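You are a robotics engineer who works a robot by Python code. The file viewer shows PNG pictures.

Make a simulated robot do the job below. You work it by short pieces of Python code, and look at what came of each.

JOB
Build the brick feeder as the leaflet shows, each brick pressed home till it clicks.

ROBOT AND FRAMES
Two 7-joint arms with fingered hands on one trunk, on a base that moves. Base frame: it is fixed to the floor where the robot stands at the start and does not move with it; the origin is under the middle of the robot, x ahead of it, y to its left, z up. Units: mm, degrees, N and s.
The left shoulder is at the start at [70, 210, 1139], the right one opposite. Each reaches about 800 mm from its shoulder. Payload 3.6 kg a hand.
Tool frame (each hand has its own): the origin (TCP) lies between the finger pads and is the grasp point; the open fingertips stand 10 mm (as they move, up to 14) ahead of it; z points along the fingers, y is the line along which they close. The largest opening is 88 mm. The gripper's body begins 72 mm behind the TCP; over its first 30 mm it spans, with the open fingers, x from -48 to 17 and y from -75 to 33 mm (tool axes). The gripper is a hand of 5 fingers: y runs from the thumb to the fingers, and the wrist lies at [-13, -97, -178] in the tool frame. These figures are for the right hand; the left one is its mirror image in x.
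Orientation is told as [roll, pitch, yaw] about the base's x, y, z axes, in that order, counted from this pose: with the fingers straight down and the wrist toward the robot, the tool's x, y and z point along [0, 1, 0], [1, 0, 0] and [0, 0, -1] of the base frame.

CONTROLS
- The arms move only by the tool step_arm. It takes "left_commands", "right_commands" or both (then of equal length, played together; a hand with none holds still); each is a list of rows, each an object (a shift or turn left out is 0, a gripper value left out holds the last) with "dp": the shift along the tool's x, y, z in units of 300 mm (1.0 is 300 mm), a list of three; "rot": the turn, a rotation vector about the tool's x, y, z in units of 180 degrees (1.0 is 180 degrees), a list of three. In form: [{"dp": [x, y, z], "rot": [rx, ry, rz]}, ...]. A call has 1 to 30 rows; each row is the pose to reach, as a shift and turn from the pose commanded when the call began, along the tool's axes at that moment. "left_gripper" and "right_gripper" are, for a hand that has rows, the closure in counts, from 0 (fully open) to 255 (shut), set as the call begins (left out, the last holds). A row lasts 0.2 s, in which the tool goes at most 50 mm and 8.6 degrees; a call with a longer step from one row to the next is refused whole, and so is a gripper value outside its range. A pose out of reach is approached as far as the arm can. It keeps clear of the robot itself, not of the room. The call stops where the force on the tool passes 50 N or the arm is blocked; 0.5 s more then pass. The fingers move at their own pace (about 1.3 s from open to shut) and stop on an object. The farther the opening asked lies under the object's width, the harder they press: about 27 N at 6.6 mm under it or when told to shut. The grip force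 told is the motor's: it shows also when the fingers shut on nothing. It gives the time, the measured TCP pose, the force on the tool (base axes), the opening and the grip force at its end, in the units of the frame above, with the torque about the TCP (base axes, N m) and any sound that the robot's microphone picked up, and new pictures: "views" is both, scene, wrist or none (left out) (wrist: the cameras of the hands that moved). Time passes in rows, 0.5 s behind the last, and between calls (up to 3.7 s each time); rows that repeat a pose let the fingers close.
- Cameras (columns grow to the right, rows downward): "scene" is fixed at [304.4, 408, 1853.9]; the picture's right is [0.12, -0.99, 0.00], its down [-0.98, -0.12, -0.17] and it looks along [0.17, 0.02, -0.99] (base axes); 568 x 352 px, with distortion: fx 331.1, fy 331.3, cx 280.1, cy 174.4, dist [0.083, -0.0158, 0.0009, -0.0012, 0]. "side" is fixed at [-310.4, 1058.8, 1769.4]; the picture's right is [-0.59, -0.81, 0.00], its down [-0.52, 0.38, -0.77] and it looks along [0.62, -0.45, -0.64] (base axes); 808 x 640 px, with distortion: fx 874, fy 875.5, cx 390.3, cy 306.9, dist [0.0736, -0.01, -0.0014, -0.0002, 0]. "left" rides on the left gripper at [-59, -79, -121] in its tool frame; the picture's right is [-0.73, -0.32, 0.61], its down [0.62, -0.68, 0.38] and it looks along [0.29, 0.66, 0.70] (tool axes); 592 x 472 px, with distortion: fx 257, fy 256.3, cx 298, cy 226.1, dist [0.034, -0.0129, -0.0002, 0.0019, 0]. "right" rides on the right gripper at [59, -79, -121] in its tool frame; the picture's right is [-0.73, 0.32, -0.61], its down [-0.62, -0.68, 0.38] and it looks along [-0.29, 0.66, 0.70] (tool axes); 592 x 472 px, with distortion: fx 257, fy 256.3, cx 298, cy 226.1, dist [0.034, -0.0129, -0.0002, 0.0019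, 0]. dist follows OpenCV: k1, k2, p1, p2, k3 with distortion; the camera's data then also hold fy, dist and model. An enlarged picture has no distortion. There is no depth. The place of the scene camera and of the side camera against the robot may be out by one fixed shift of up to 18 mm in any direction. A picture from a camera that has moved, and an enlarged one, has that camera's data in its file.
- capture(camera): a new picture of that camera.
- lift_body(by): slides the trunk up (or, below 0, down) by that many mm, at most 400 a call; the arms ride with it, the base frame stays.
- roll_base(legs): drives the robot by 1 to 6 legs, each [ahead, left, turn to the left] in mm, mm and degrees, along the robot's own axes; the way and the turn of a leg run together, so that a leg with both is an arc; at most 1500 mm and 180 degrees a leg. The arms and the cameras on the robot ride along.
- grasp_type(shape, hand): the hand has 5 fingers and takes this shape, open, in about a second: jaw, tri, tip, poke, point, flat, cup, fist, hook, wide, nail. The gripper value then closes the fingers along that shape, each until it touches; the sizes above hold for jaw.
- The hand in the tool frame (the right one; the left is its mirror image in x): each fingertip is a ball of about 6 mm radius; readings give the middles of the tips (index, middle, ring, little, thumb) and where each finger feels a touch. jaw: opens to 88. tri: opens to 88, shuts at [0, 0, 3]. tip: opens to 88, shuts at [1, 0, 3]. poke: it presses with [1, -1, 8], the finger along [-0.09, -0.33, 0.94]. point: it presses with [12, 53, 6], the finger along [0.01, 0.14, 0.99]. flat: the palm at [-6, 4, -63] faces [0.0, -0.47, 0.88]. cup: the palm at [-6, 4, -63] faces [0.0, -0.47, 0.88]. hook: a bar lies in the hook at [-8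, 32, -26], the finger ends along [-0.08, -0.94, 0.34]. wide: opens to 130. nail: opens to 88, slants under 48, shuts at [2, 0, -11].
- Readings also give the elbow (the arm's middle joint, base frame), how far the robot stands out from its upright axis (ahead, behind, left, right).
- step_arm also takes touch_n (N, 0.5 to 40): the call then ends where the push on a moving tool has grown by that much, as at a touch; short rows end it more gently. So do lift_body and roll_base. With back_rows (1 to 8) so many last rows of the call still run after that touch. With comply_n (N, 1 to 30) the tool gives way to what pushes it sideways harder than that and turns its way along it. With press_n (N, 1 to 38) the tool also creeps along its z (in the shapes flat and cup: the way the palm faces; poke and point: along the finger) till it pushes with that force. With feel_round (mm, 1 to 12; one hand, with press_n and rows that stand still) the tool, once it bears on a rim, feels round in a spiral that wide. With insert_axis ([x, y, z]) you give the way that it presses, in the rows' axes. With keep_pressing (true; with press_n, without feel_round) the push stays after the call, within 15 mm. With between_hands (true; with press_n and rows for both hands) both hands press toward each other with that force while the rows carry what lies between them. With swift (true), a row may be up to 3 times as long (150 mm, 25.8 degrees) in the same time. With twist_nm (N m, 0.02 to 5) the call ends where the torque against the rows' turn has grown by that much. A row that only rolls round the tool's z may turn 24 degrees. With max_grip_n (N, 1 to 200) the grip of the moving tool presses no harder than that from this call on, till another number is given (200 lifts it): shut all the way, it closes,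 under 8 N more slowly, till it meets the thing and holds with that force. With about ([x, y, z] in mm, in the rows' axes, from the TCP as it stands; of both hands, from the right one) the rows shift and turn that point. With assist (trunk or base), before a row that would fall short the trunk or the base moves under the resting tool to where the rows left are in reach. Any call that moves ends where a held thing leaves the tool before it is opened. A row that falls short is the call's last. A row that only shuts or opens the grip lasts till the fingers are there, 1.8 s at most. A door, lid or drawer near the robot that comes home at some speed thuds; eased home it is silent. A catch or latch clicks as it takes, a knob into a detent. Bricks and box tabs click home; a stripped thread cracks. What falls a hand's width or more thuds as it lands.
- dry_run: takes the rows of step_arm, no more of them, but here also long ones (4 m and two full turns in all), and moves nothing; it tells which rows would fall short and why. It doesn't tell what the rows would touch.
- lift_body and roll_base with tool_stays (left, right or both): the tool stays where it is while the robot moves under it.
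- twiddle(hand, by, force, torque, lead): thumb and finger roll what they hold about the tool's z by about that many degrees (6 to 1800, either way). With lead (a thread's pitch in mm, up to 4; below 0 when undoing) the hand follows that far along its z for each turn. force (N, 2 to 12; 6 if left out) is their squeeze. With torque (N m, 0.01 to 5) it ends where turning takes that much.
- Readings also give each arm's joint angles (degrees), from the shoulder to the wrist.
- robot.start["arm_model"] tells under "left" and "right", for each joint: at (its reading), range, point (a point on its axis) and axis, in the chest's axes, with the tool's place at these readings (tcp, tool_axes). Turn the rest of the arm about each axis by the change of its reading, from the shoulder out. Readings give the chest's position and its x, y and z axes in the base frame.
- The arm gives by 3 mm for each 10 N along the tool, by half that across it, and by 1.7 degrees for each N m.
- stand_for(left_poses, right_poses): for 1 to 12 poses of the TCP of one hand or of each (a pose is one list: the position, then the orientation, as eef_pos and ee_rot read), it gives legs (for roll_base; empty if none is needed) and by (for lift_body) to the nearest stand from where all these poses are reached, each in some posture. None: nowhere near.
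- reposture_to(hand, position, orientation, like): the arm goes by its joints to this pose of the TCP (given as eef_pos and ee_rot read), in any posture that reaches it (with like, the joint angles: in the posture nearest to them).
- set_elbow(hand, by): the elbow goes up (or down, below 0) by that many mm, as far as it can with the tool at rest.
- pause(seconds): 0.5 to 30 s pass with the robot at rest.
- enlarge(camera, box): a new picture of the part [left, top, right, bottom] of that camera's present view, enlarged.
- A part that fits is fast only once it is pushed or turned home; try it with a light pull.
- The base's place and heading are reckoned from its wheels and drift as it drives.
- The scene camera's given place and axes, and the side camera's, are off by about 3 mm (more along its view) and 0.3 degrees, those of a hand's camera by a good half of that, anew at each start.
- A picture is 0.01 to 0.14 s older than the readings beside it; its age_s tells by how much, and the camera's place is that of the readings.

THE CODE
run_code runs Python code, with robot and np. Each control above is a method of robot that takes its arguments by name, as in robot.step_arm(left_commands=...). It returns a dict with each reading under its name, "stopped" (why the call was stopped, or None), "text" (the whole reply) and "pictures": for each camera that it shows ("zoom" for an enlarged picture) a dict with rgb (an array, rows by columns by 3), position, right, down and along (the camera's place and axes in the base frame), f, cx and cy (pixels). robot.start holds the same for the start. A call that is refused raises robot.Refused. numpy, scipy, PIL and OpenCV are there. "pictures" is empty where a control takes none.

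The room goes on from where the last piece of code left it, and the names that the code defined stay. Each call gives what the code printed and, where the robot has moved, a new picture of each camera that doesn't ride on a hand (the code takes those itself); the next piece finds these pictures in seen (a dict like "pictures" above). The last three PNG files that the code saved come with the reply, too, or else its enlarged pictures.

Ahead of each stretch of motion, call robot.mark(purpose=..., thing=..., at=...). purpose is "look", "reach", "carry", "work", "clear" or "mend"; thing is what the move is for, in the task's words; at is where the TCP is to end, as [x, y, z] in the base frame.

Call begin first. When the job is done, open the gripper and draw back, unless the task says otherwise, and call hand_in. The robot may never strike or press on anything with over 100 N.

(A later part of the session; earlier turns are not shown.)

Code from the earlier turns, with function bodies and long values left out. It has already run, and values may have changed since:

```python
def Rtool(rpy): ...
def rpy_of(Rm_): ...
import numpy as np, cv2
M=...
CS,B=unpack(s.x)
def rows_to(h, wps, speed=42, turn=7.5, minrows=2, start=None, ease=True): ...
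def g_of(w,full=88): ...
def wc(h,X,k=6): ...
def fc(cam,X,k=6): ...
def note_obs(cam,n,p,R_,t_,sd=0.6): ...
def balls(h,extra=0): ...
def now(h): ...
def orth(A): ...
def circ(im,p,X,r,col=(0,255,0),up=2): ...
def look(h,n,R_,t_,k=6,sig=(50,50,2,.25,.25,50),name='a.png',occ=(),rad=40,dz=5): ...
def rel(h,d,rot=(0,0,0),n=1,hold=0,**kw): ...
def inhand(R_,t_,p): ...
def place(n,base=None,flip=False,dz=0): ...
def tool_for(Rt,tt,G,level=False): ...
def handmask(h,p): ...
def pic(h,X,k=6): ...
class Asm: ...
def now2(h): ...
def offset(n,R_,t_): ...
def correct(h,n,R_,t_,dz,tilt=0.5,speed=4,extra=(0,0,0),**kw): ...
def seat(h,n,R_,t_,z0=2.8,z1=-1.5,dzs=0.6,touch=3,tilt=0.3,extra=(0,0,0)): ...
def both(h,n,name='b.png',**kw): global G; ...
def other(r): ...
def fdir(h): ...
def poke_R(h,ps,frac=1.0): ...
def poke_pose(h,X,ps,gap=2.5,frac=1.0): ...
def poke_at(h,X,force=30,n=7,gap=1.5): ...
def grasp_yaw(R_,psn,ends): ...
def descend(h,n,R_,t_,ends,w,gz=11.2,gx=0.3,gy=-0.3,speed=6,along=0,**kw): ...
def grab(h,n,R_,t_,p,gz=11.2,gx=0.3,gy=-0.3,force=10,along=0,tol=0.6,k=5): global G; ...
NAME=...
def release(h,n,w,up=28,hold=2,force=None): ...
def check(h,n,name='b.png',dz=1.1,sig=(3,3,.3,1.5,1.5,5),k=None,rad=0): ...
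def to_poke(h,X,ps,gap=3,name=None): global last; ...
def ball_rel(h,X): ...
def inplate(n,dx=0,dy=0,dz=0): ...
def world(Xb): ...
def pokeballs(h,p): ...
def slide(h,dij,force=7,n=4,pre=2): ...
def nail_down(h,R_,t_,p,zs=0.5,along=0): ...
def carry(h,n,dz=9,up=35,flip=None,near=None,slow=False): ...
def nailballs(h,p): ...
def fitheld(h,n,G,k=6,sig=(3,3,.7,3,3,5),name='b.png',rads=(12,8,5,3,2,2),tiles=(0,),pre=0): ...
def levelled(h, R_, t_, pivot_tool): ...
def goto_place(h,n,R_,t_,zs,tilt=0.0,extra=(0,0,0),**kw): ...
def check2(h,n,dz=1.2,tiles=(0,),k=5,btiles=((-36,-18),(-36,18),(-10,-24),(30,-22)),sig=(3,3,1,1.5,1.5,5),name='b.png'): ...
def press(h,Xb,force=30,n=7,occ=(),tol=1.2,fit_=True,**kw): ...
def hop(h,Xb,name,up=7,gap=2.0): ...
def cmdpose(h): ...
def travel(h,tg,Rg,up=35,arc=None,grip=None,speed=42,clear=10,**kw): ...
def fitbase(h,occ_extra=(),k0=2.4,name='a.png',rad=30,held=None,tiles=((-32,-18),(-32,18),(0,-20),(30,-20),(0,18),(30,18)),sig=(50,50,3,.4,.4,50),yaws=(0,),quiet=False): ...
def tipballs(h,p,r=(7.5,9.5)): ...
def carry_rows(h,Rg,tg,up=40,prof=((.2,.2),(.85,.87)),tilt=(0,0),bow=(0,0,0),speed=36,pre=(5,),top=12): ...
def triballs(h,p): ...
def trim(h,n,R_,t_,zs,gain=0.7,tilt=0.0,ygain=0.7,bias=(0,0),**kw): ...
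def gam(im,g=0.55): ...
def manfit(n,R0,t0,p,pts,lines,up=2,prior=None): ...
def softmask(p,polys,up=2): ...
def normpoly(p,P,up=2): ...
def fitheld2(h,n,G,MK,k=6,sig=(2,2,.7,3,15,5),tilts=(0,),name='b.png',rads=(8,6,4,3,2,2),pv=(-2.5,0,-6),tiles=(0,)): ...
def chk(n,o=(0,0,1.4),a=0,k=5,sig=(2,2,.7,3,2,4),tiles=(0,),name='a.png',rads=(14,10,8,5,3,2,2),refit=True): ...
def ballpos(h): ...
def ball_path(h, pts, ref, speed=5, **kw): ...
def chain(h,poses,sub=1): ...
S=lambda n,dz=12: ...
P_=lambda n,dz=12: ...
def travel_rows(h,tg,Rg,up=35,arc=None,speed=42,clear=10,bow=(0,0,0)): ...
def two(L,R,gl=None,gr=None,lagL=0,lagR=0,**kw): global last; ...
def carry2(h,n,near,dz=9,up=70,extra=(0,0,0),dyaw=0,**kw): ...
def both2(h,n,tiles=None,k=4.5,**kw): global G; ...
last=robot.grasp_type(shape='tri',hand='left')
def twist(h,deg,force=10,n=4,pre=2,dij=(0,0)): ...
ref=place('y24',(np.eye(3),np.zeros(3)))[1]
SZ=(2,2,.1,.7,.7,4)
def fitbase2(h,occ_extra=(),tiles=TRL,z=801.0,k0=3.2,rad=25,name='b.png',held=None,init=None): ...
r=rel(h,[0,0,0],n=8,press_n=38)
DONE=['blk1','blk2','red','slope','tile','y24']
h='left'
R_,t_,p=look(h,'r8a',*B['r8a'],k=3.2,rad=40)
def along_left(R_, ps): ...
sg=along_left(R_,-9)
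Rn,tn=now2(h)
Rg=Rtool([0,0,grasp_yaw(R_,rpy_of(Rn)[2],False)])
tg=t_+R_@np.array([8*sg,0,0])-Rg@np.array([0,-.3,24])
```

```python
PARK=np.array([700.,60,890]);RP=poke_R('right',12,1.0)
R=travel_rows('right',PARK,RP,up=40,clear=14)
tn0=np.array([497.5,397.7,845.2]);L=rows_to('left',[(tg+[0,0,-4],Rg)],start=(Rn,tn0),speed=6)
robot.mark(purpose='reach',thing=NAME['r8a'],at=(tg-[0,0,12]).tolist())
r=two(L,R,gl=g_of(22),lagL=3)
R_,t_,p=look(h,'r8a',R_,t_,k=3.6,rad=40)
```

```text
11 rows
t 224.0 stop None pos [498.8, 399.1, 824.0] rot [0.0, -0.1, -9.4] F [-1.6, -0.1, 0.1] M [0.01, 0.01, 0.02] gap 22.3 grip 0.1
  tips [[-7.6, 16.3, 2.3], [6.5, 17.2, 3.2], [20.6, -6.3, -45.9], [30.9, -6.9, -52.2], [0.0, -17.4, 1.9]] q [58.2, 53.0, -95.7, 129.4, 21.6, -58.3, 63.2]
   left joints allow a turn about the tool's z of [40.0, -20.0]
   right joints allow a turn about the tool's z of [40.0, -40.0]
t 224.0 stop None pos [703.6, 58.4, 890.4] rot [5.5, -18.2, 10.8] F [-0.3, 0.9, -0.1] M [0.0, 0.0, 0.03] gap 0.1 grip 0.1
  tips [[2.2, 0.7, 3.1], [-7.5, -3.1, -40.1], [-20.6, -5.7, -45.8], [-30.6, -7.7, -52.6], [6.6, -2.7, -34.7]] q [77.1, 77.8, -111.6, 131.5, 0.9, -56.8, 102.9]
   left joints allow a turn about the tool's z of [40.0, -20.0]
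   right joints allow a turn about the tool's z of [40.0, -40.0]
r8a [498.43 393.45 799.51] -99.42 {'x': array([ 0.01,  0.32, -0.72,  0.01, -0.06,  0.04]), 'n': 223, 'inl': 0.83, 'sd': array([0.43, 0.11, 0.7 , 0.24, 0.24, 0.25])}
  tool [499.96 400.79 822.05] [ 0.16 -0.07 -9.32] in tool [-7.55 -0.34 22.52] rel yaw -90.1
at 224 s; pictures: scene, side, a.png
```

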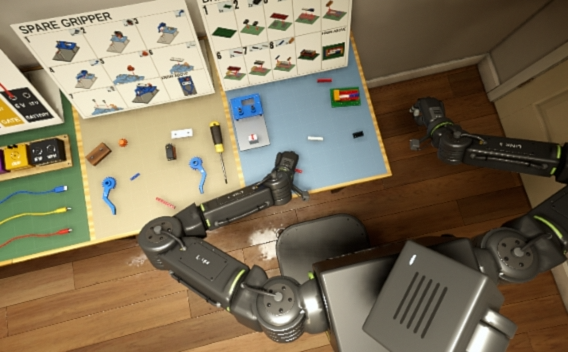

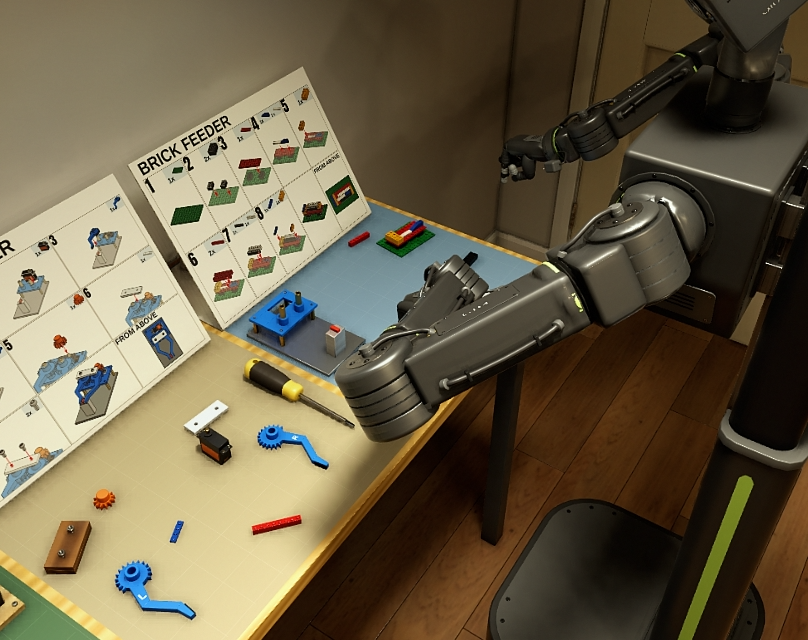

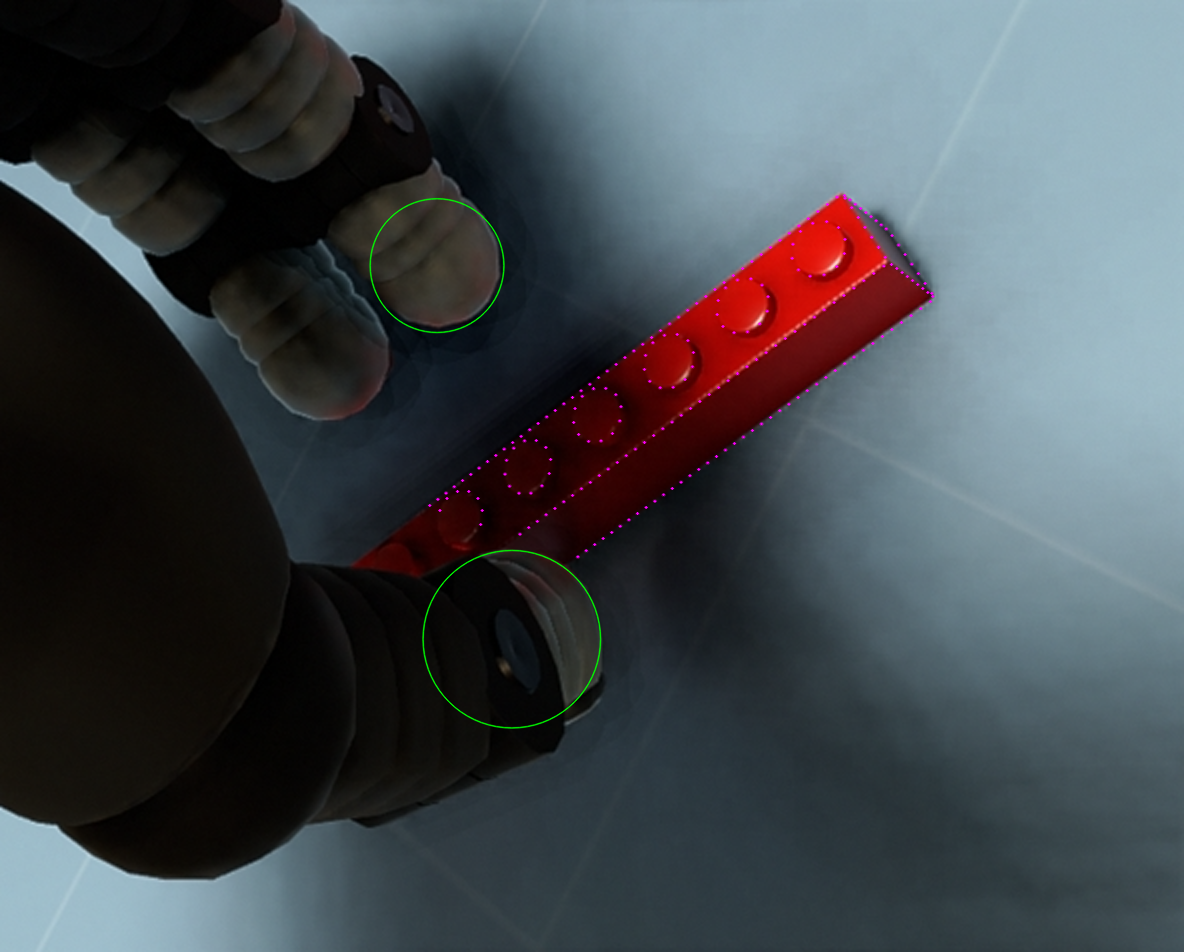

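```python
r=rel(h,[0.3,0,11.2],n=3)
R_,t_,p=look(h,'r8a',R_,t_,k=3.8,rad=30)
```

```text
t 224.9 stop None pos [500.1, 398.9, 811.7] rot [0.0, -0.1, -9.4] F [0.0, -0.2, 0.0] M [0.03, -0.01, 0.01] gap 22.3 grip 0.0
  tips [[-7.6, 16.3, 2.3], [6.5, 17.2, 3.2], [20.6, -6.3, -45.9], [30.9, -6.9, -52.2], [0.0, -17.4, 1.9]] q [56.8, 52.6, -95.9, 127.9, 20.0, -57.2, 63.5]
   left joints allow a turn about the tool's z of [40.0, -30.0]
r8a [498.97 393.28 800.71] -99.51 {'x': array([-0.55,  0.13,  1.2 ,  0.01, -0.05, -0.08]), 'n': 226, 'inl': 0.79, 'sd': array([0.42, 0.1 , 0.62, 0.24, 0.24, 0.24])}
  tool [500.46 400.95 812.81] [ 0.13 -0.13 -9.43] in tool [-7.84 -0.24 12.08] rel yaw -90.08
at 225 s; pictures: scene, side, a.png
```

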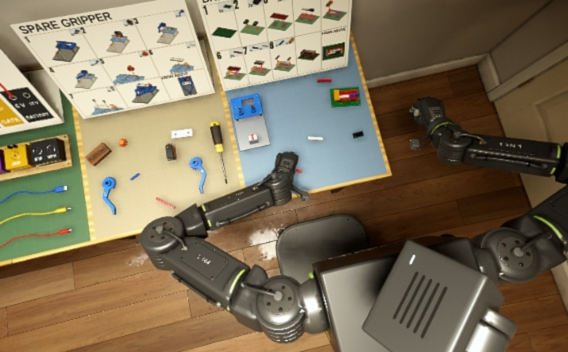

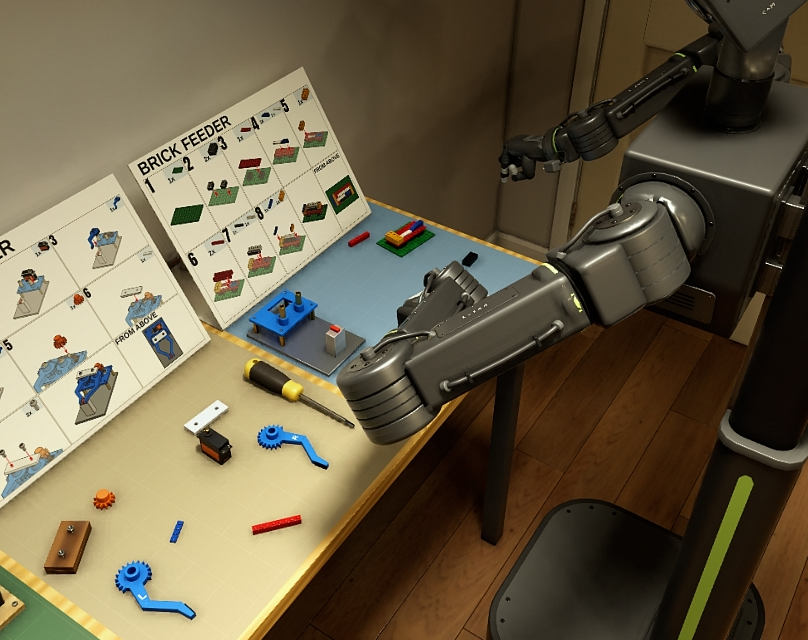

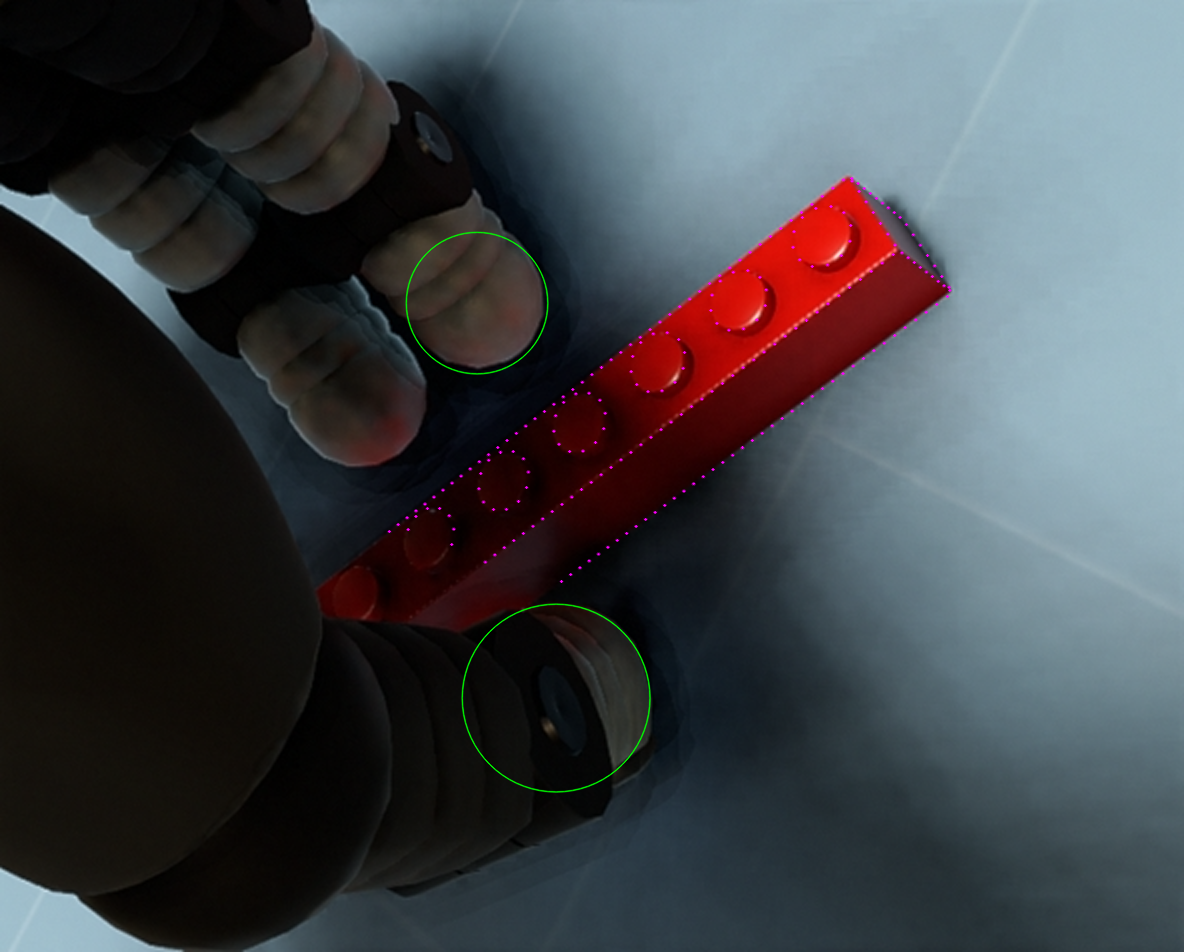

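```python
r=rel(h,[0,0,0.9],n=1,hold=1,grip=255,max_grip_n=6)
R_,t_,p=look(h,'r8a',R_,t_,k=3.8,sig=(50,50,1,3,3,50),rad=25);G=inhand(R_,t_,p);print(G)
```

```text
t 226.5 stop None pos [500.1, 398.9, 811.7] rot [0.0, -0.1, -9.4] F [0.3, 0.6, 0.4] M [-0.01, 0.02, 0.02] gap 5.2 grip 6.3
  tips [[-7.8, 7.2, 2.9], [8.6, 4.3, 3.5], [20.9, -5.8, -49.1], [30.0, -7.0, -54.3], [-0.3, -9.7, 1.4]] q [56.8, 52.6, -95.9, 128.0, 20.0, -57.3, 63.4]
   left_touch [[-7.0, 2.8, 2.6], [7.0, 0.7, 3.6], None, None, [0.9, -5.7, 2.4]]
   left joints allow a turn about the tool's z of [40.0, -30.0]
r8a [498.04 393.57 801.18] -93.62 {'x': array([-2.18,  0.46,  0.47, -0.24,  1.4 ,  5.88]), 'n': 185, 'inl': 0.84, 'sd': array([0.44, 0.17, 0.65, 0.86, 0.67, 0.63])}
  tool [500.45 400.89 812.92] [ 0.14 -0.12 -9.42] in tool [-7.64 -1.21 11.71] rel yaw -84.2
(array([[-0.99,  0.1 ,  0.01],
       [ 0.1 ,  0.99,  0.02],
       [-0.01,  0.02, -1.  ]]), array([-7.64, -1.21, 11.71]))
at 227 s; pictures: scene, side, a.png
```

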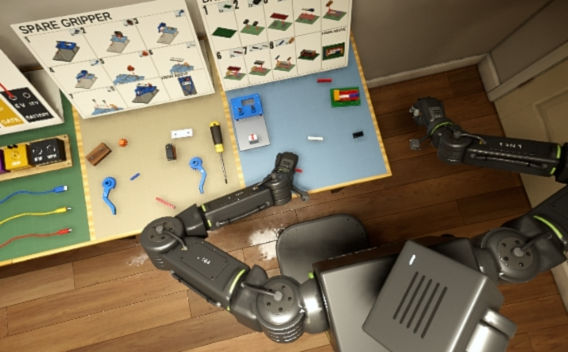

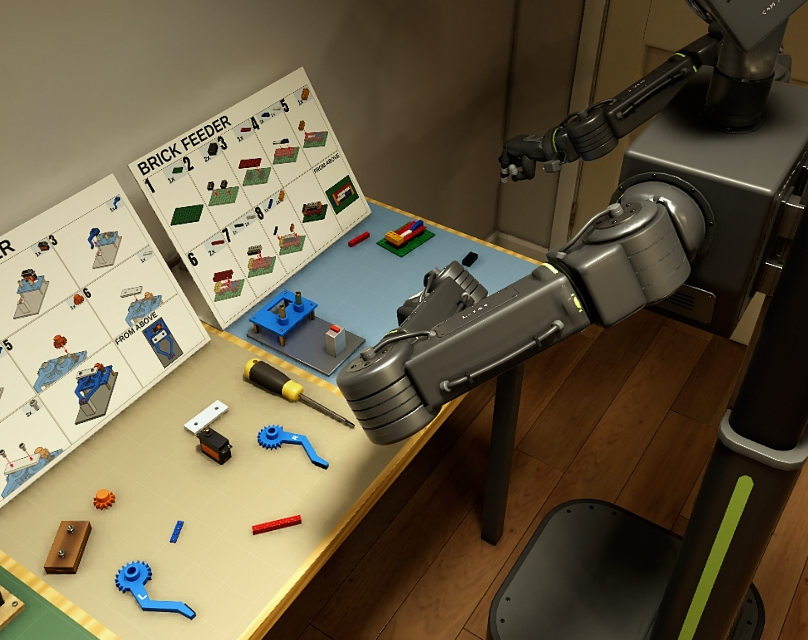

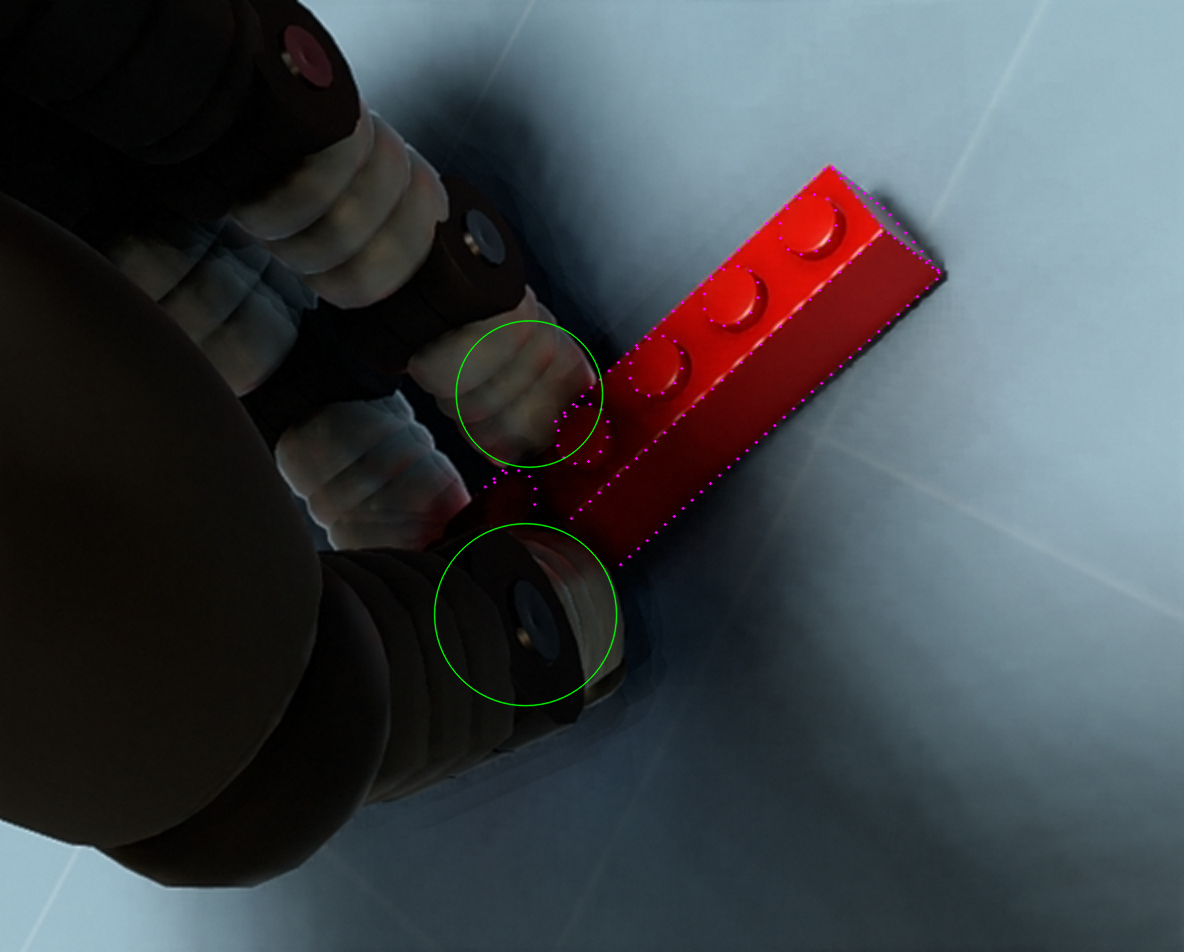

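```python
r=carry2(h,'r8a',8,dz=14,up=45,extra=(1.5,-1.8,0),speed=32,pre=(4,11))
TL=((-20,-26),(0,-24),(30,-22),(40,0),(30,16),(10,18))
Rb,tb,p0=fitbase(h,held=('r8a',G),rad=40,tiles=TL)
G,R_,t_=fitheld(h,'r8a',G,k=5,pre=3.5,tiles=(2,22) if G[0][0,0]<0 else (-2,-22));offset('r8a',R_,t_)
```

```text
to [745.89 244.54 842.47] [0.   0.   6.77] flip 0
14 rows
t 230.0 stop None pos [746.0, 244.6, 838.1] rot [0.0, 0.5, 6.5] F [0.9, -0.1, 0.1] M [0.02, -0.01, 0.02] gap 3.2 grip 6.4
  tips [[-6.9, 6.1, 2.4], [7.3, 5.4, 4.1], [21.2, -3.9, -54.7], [31.4, -3.7, -58.6], [-0.3, -9.7, 1.4]] q [65.6, -2.5, -86.6, 66.0, 33.3, -64.8, 64.0]
   left_touch [[-8.6, 1.7, 3.1], [6.9, 0.6, 3.8], None, None, [0.0, -6.2, 3.2]]
   left joints allow a turn about the tool's z of [80.0, -40.0]
base [760.3  248.87 801.95] 11.45 tilt [0.21 0.27] {'n': 2915, 'inl': 0.76, 'sd': array([0.05, 0.03, 0.07, 0.06, 0.06, 0.04])}
r8a in hand [-8.62 -2.09 10.99] tilt in tool [  4.93   2.59 -57.03] {'x': array([-0.07, -0.23, -0.31,  0.11, -0.1 ,  0.07]), 'n': 372, 'inl': 0.83, 'sd': array([0.08, 0.22, 0.35, 0.38, 0.41, 0.3 ])}
r8a off place (i,j,z) mm [ 0.85 -6.37 10.53] turn [-3.09 -4.45 -1.37]
at 230 s; pictures: scene, side, a.png, b.png
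```

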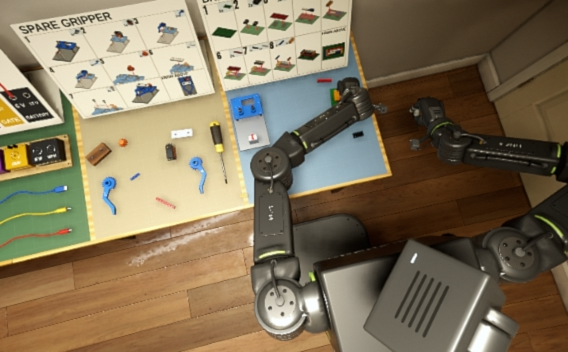

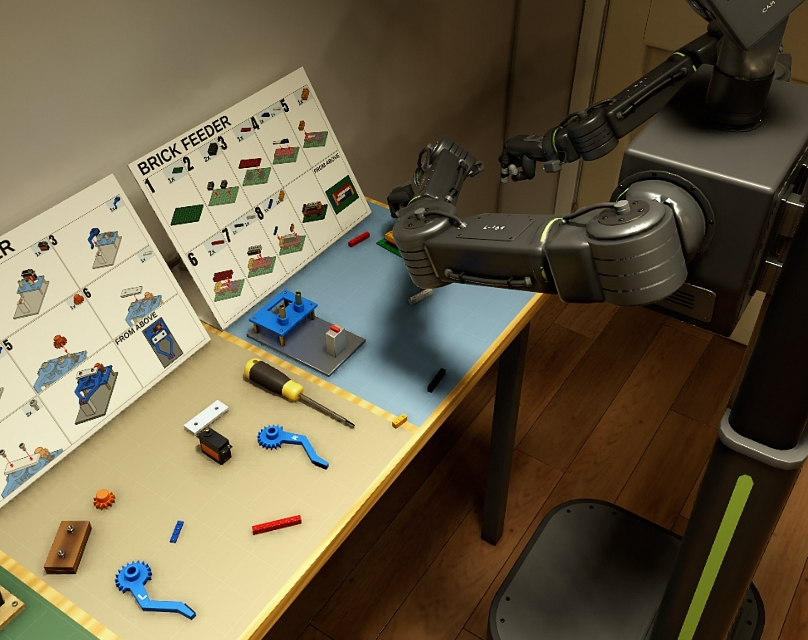

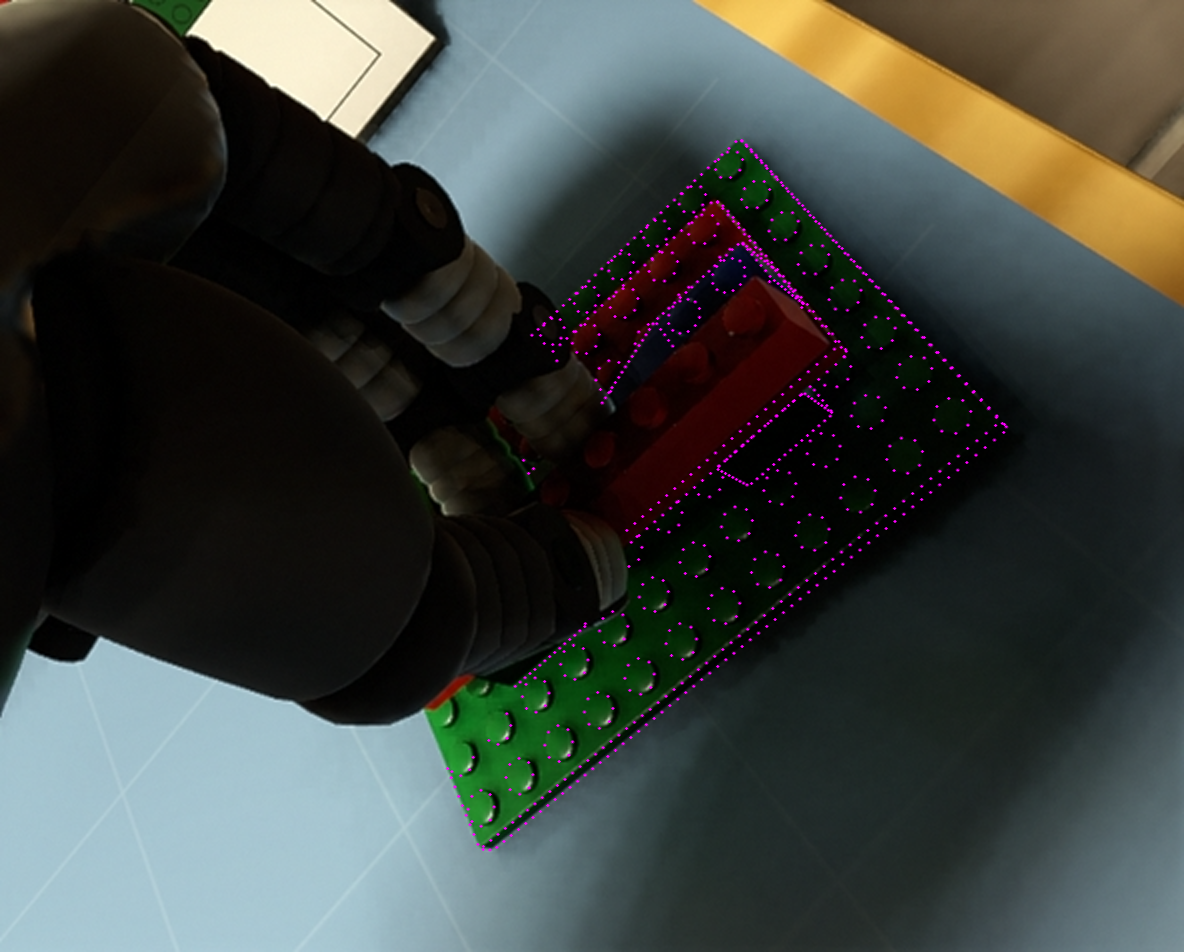

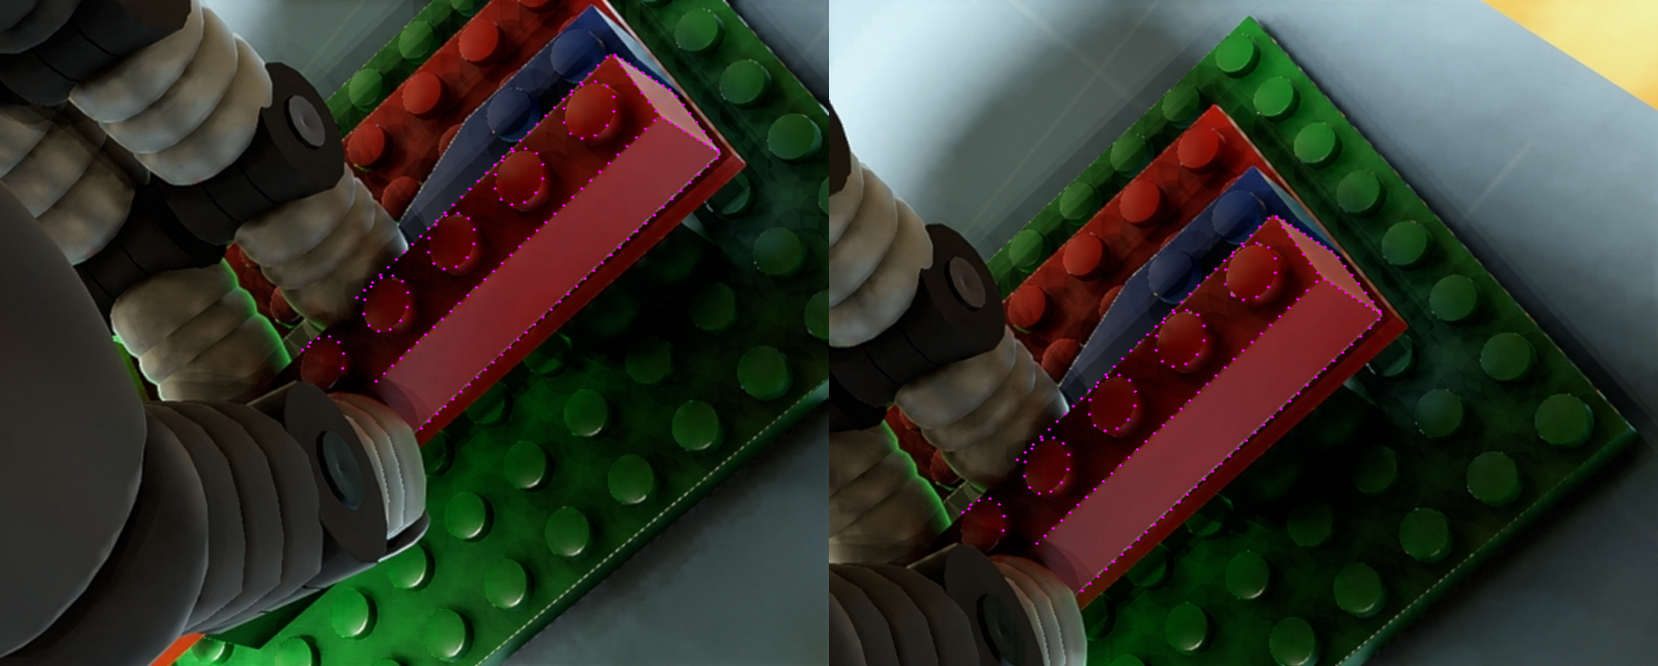

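```python
def both3(h,n,tiles=None,k=5,xs=(2,22),**kw):
    global G
    fitbase(h,held=(n,G),name=None,tiles=tiles or TL,rad=20);sx=1 if G[0][0,0]<0 else -1
    G,R_,t_=fitheld(h,n,G,k=k,tiles=[sx*x for x in xs],**kw);offset(n,R_,t_);return R_,t_
r=correct(h,'r8a',R_,t_,dz=4.6,tilt=0.9,extra=(1.7,-1.8,0))
R_,t_=both3(h,'r8a')
```

```text
r8a off place (i,j,z) mm [ 0.85 -6.37 10.53] turn [-3.09 -4.45 -1.37]
t 232.2 stop None pos [748.7, 242.5, 835.3] rot [3.8, -2.1, 7.8] F [-0.8, 1.1, 1.0] M [-0.02, 0.03, -0.01] gap 2.7 grip 6.1
  tips [[-6.7, 6.4, 3.7], [7.0, 5.1, 3.1], [21.2, -3.9, -54.7], [31.4, -3.7, -58.6], [0.1, -11.6, 2.6]] q [65.5, -4.8, -88.6, 64.4, 28.7, -66.9, 66.7]
   left_touch [[-7.4, 1.5, 3.7], [6.1, 0.3, 2.5], None, None, [0.3, -6.1, 2.9]]
   left joints allow a turn about the tool's z of [80.0, -40.0]
base [759.49 248.2  801.12] 11.52 tilt [0.33 0.2 ] {'n': 2757, 'inl': 0.78, 'sd': array([0.05, 0.04, 0.07, 0.06, 0.06, 0.04])}
r8a in hand [-8.27 -2.2  11.25] tilt in tool [  3.07   3.28 -57.12] {'x': array([ 0.13, -0.03,  0.26,  0.77,  1.92, -1.08]), 'n': 389, 'inl': 0.77, 'sd': array([0.08, 0.2 , 0.32, 0.41, 0.49, 0.36])}
r8a off place (i,j,z) mm [ 1.49 -3.03  6.54] turn [-0.74  0.98  1.17]
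at 232 s; pictures: scene, side, b.png
```

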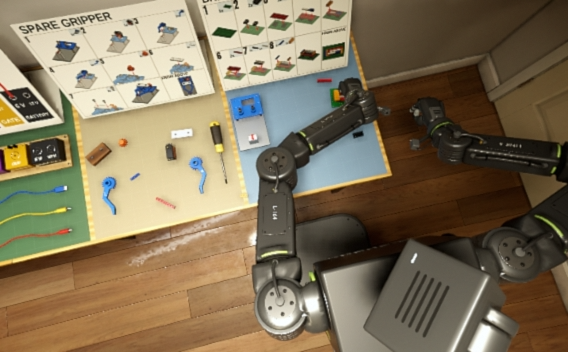

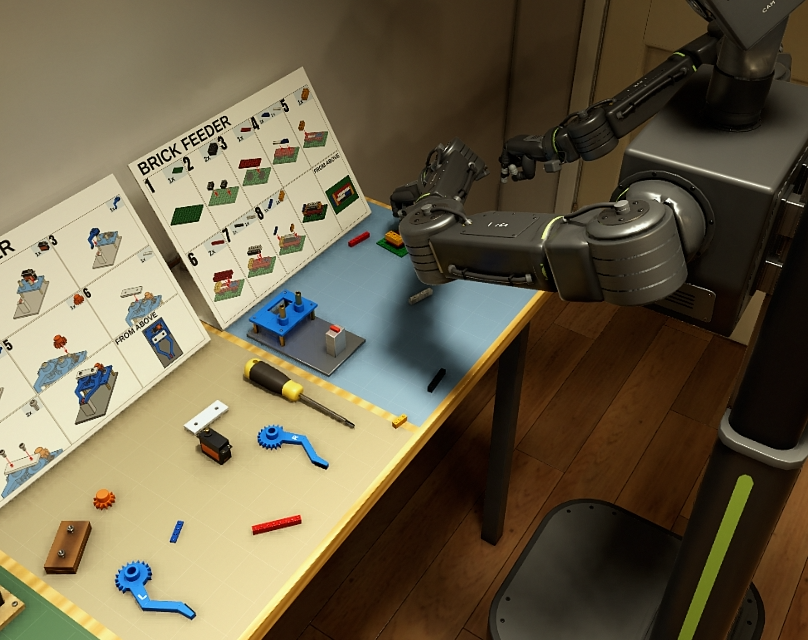

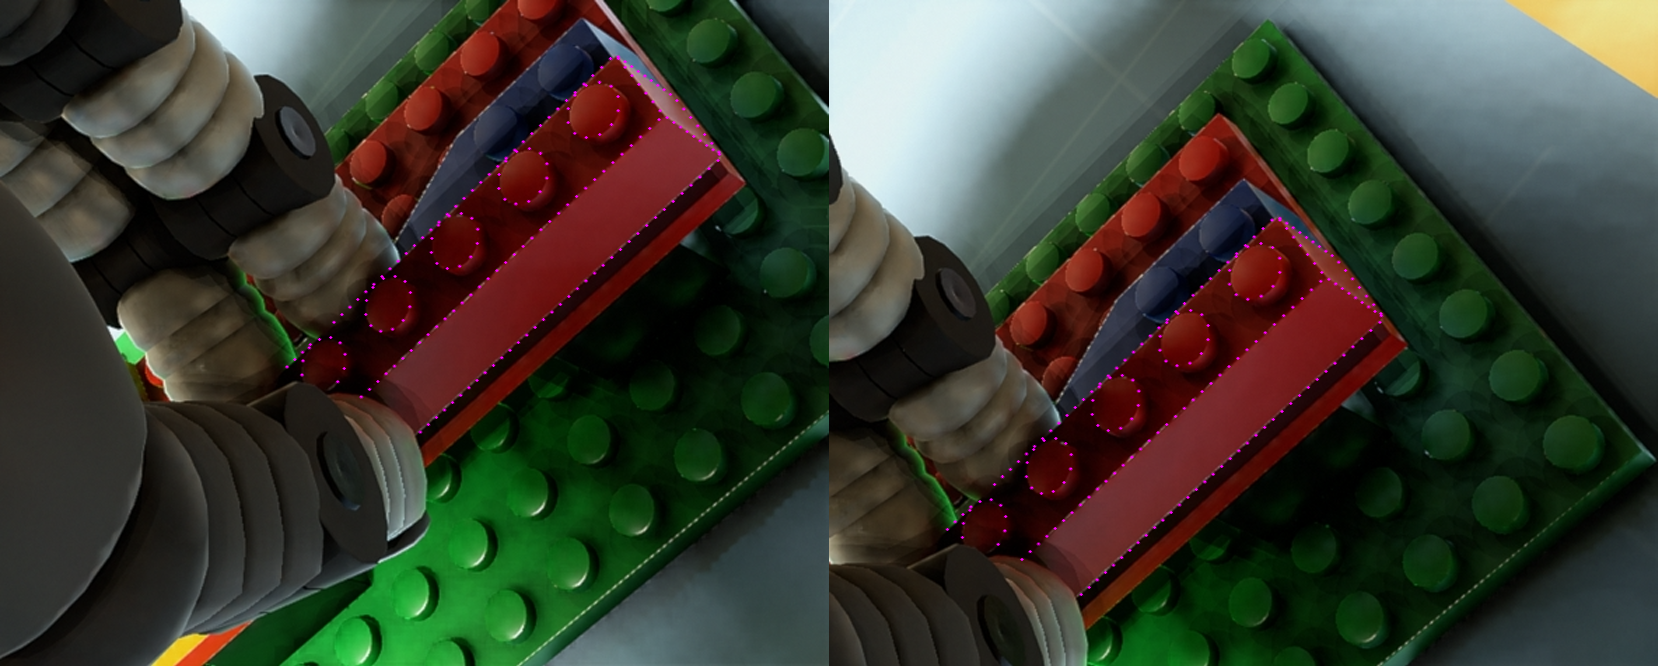

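```python
r=goto_place(h,'r8a',R_,t_,[4.6,2.9],tilt=0.6,extra=(0.7,-0.9,0))
R_,t_=both3(h,'r8a')
```

```text
r8a off place (i,j,z) mm [ 1.49 -3.03  6.54] turn [-0.74  0.98  1.17]
t 233.1 stop None pos [750.0, 244.6, 832.4] rot [3.3, -2.4, 7.0] F [0.8, 0.7, -0.5] M [0.02, 0.0, 0.03] gap 2.5 grip 6.3
  tips [[-6.7, 6.4, 3.7], [7.0, 5.1, 3.1], [21.2, -3.9, -54.7], [31.4, -3.7, -58.6], [0.1, -11.6, 2.6]] q [65.1, -4.2, -88.7, 64.3, 28.4, -65.2, 66.1]
   left_touch [[-8.2, 1.9, 2.9], [5.3, 0.4, 3.0], None, None, [0.1, -6.3, 2.5]]
   left joints allow a turn about the tool's z of [80.0, -40.0]
base [759.71 248.49 800.16] 11.4 tilt [0.36 0.18] {'n': 2723, 'inl': 0.76, 'sd': array([0.05, 0.03, 0.07, 0.06, 0.06, 0.04])}
r8a in hand [-8.33 -2.22 11.37] tilt in tool [  2.93   3.48 -57.12] {'x': array([-0.07,  0.01,  0.12,  0.18,  0.12,  0.34]), 'n': 390, 'inl': 0.79, 'sd': array([0.07, 0.21, 0.32, 0.41, 0.4 , 0.29])}
r8a off place (i,j,z) mm [ 0.05 -0.82  2.81] turn [-0.52  0.74 -0.1 ]
at 233 s; pictures: scene, side, b.png
```

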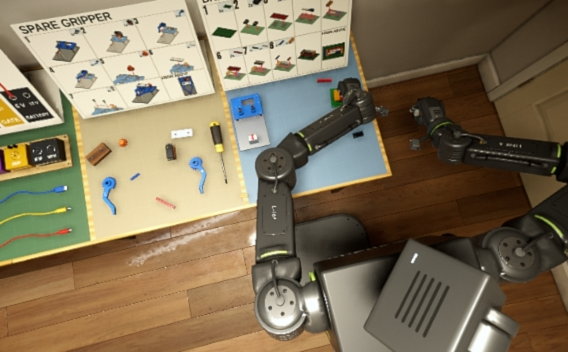

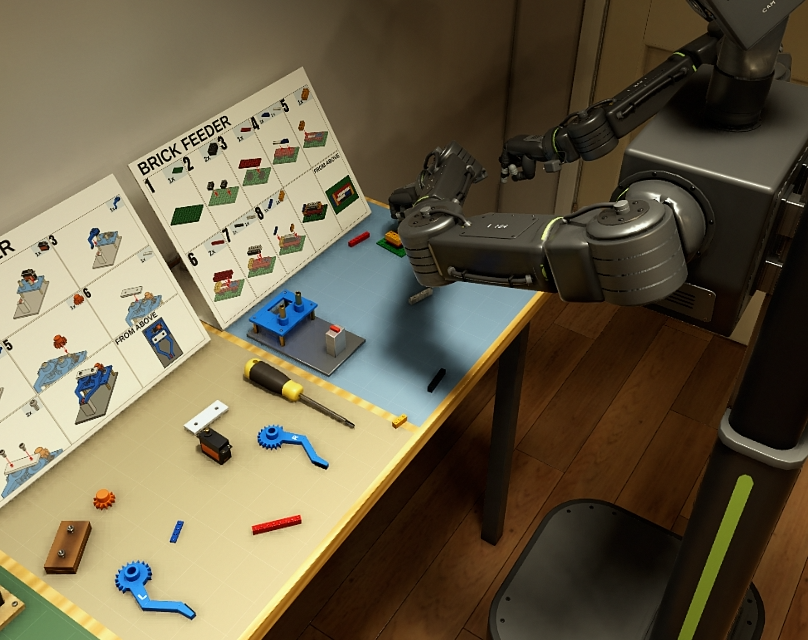

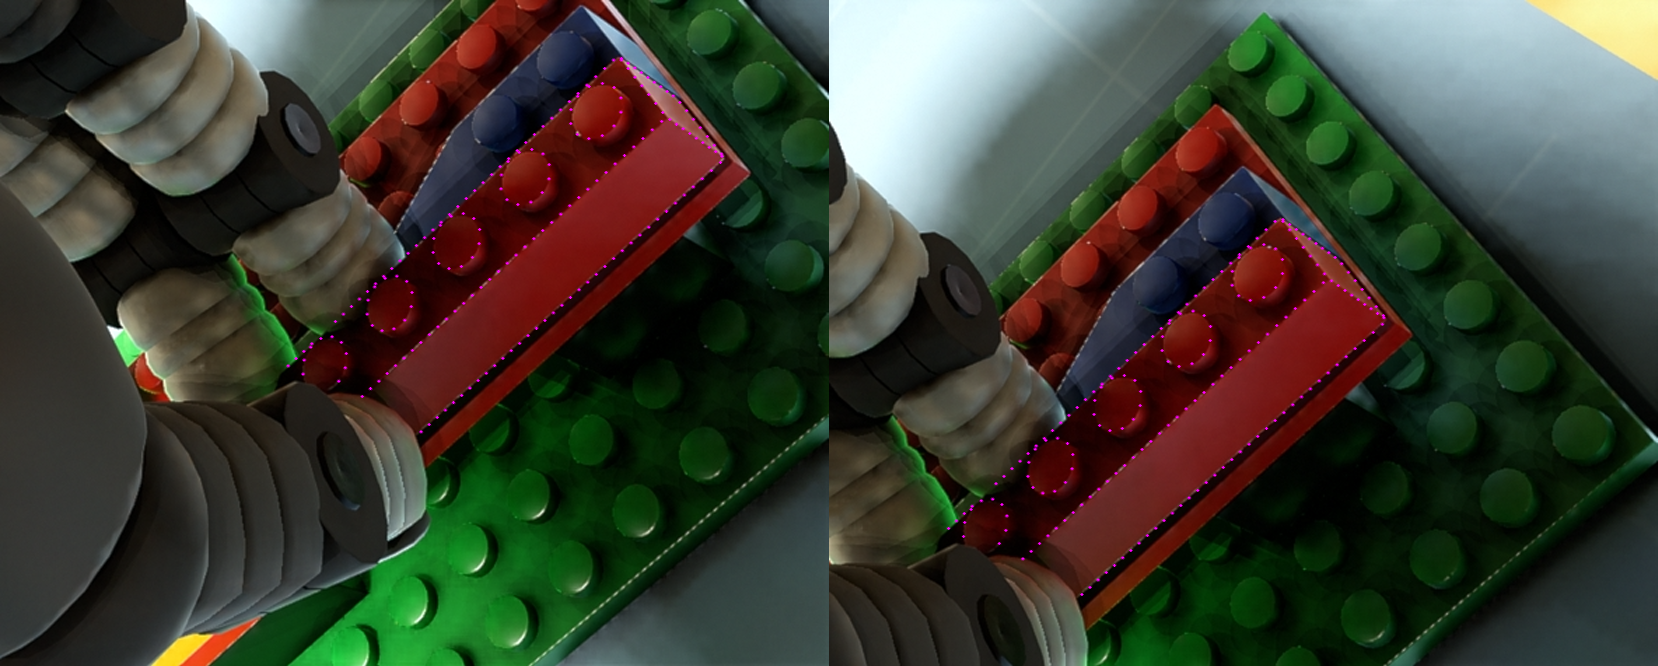

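```python
r=goto_place(h,'r8a',R_,t_,[2.4,1.4],tilt=0.3,extra=(0.05,0.0,0))
R_,t_=both3(h,'r8a')
```

```text
r8a off place (i,j,z) mm [ 0.05 -0.82  2.81] turn [-0.52  0.74 -0.1 ]
t 233.9 stop None pos [750.4, 244.3, 832.0] rot [3.3, -2.6, 6.8] F [-0.1, 0.1, 1.0] M [-0.01, -0.01, -0.01] gap 2.5 grip 6.1
  tips [[-6.7, 6.4, 3.7], [7.0, 5.1, 3.1], [21.2, -3.9, -54.7], [31.4, -3.7, -58.6], [0.1, -11.6, 2.6]] q [65.1, -4.4, -88.7, 64.0, 28.4, -65.0, 66.1]
   left_touch [[-9.1, 3.3, 6.2], [6.7, 1.0, 2.5], None, None, [0.5, -5.2, 3.7]]
   left joints allow a turn about the tool's z of [80.0, -40.0]
base [759.75 248.54 800.23] 11.43 tilt [0.37 0.16] {'n': 2659, 'inl': 0.77, 'sd': array([0.05, 0.03, 0.06, 0.06, 0.06, 0.04])}
r8a in hand [-8.34 -2.23 11.34] tilt in tool [  2.96   3.41 -57.12] {'x': array([-0.01, -0.02, -0.04, -0.08, -0.03,  0.08]), 'n': 386, 'inl': 0.78, 'sd': array([0.08, 0.2 , 0.32, 0.4 , 0.45, 0.32])}
r8a off place (i,j,z) mm [ 0.44 -0.44  2.41] turn [-0.41  0.64 -0.22]
at 234 s; pictures: scene, side, b.png
```

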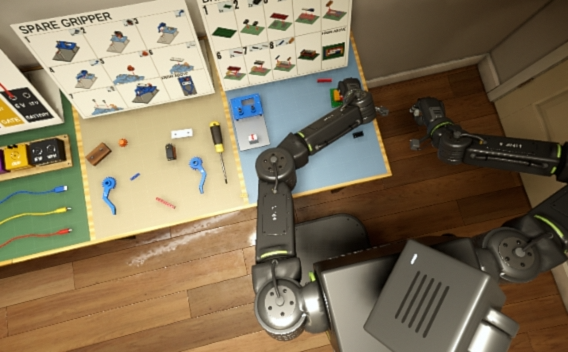

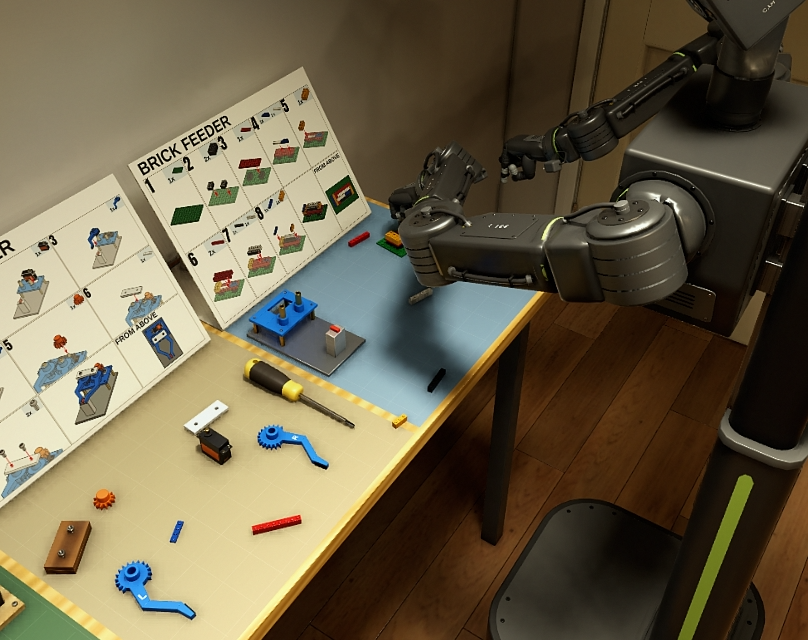

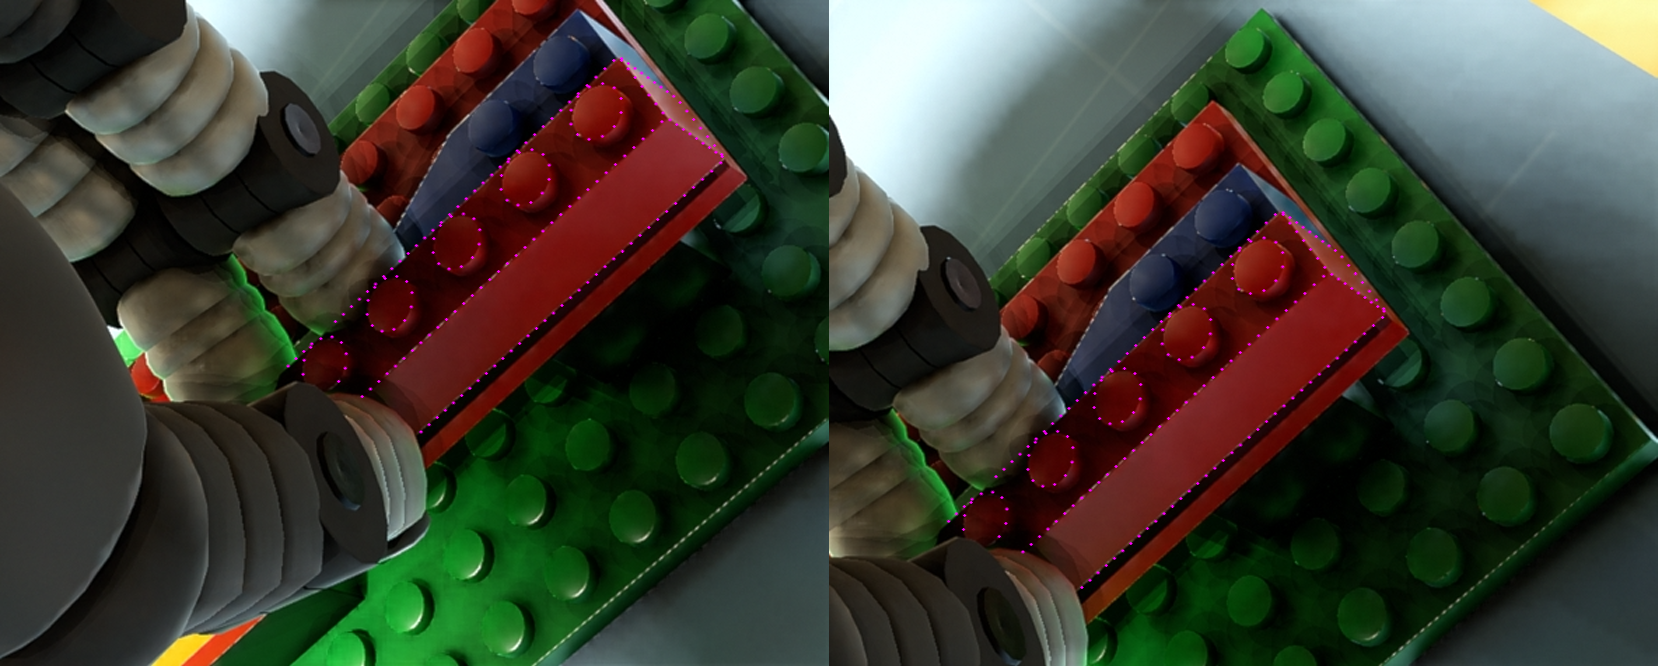

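```python
Rn,tn=now2(h);Rb=B['base'][0]
r=rel(h,Rn.T@Rb@np.array([-0.45,0.2,0.45]),n=1)
R_,t_=both3(h,'r8a')
```

```text
t 234.2 stop None pos [750.4, 244.4, 832.0] rot [3.3, -2.6, 6.8] F [-0.1, 0.2, 3.0] M [-0.01, -0.01, 0.0] gap 2.5 grip 6.3
  tips [[-6.7, 6.4, 3.7], [7.0, 5.1, 3.1], [21.2, -3.9, -54.7], [31.4, -3.7, -58.6], [0.1, -11.6, 2.6]] q [65.1, -4.4, -88.7, 64.0, 28.4, -65.0, 66.1]
   left_touch [[-9.0, 3.8, 5.2], [5.6, 0.1, 2.6], None, None, [0.2, -5.8, 2.3]]
   left joints allow a turn about the tool's z of [80.0, -40.0]
base [759.72 248.45 800.3 ] 11.41 tilt [0.35 0.16] {'n': 2667, 'inl': 0.78, 'sd': array([0.05, 0.03, 0.07, 0.06, 0.06, 0.04])}
r8a in hand [-8.33 -2.24 11.33] tilt in tool [  2.97   3.38 -57.12] {'x': array([ 0.01, -0.02, -0.01, -0.03, -0.01,  0.05]), 'n': 387, 'inl': 0.78, 'sd': array([0.08, 0.2 , 0.31, 0.41, 0.46, 0.33])}
r8a off place (i,j,z) mm [ 0.36 -0.41  2.34] turn [-0.4   0.63 -0.24]
at 234 s; pictures: scene, side, b.png
```

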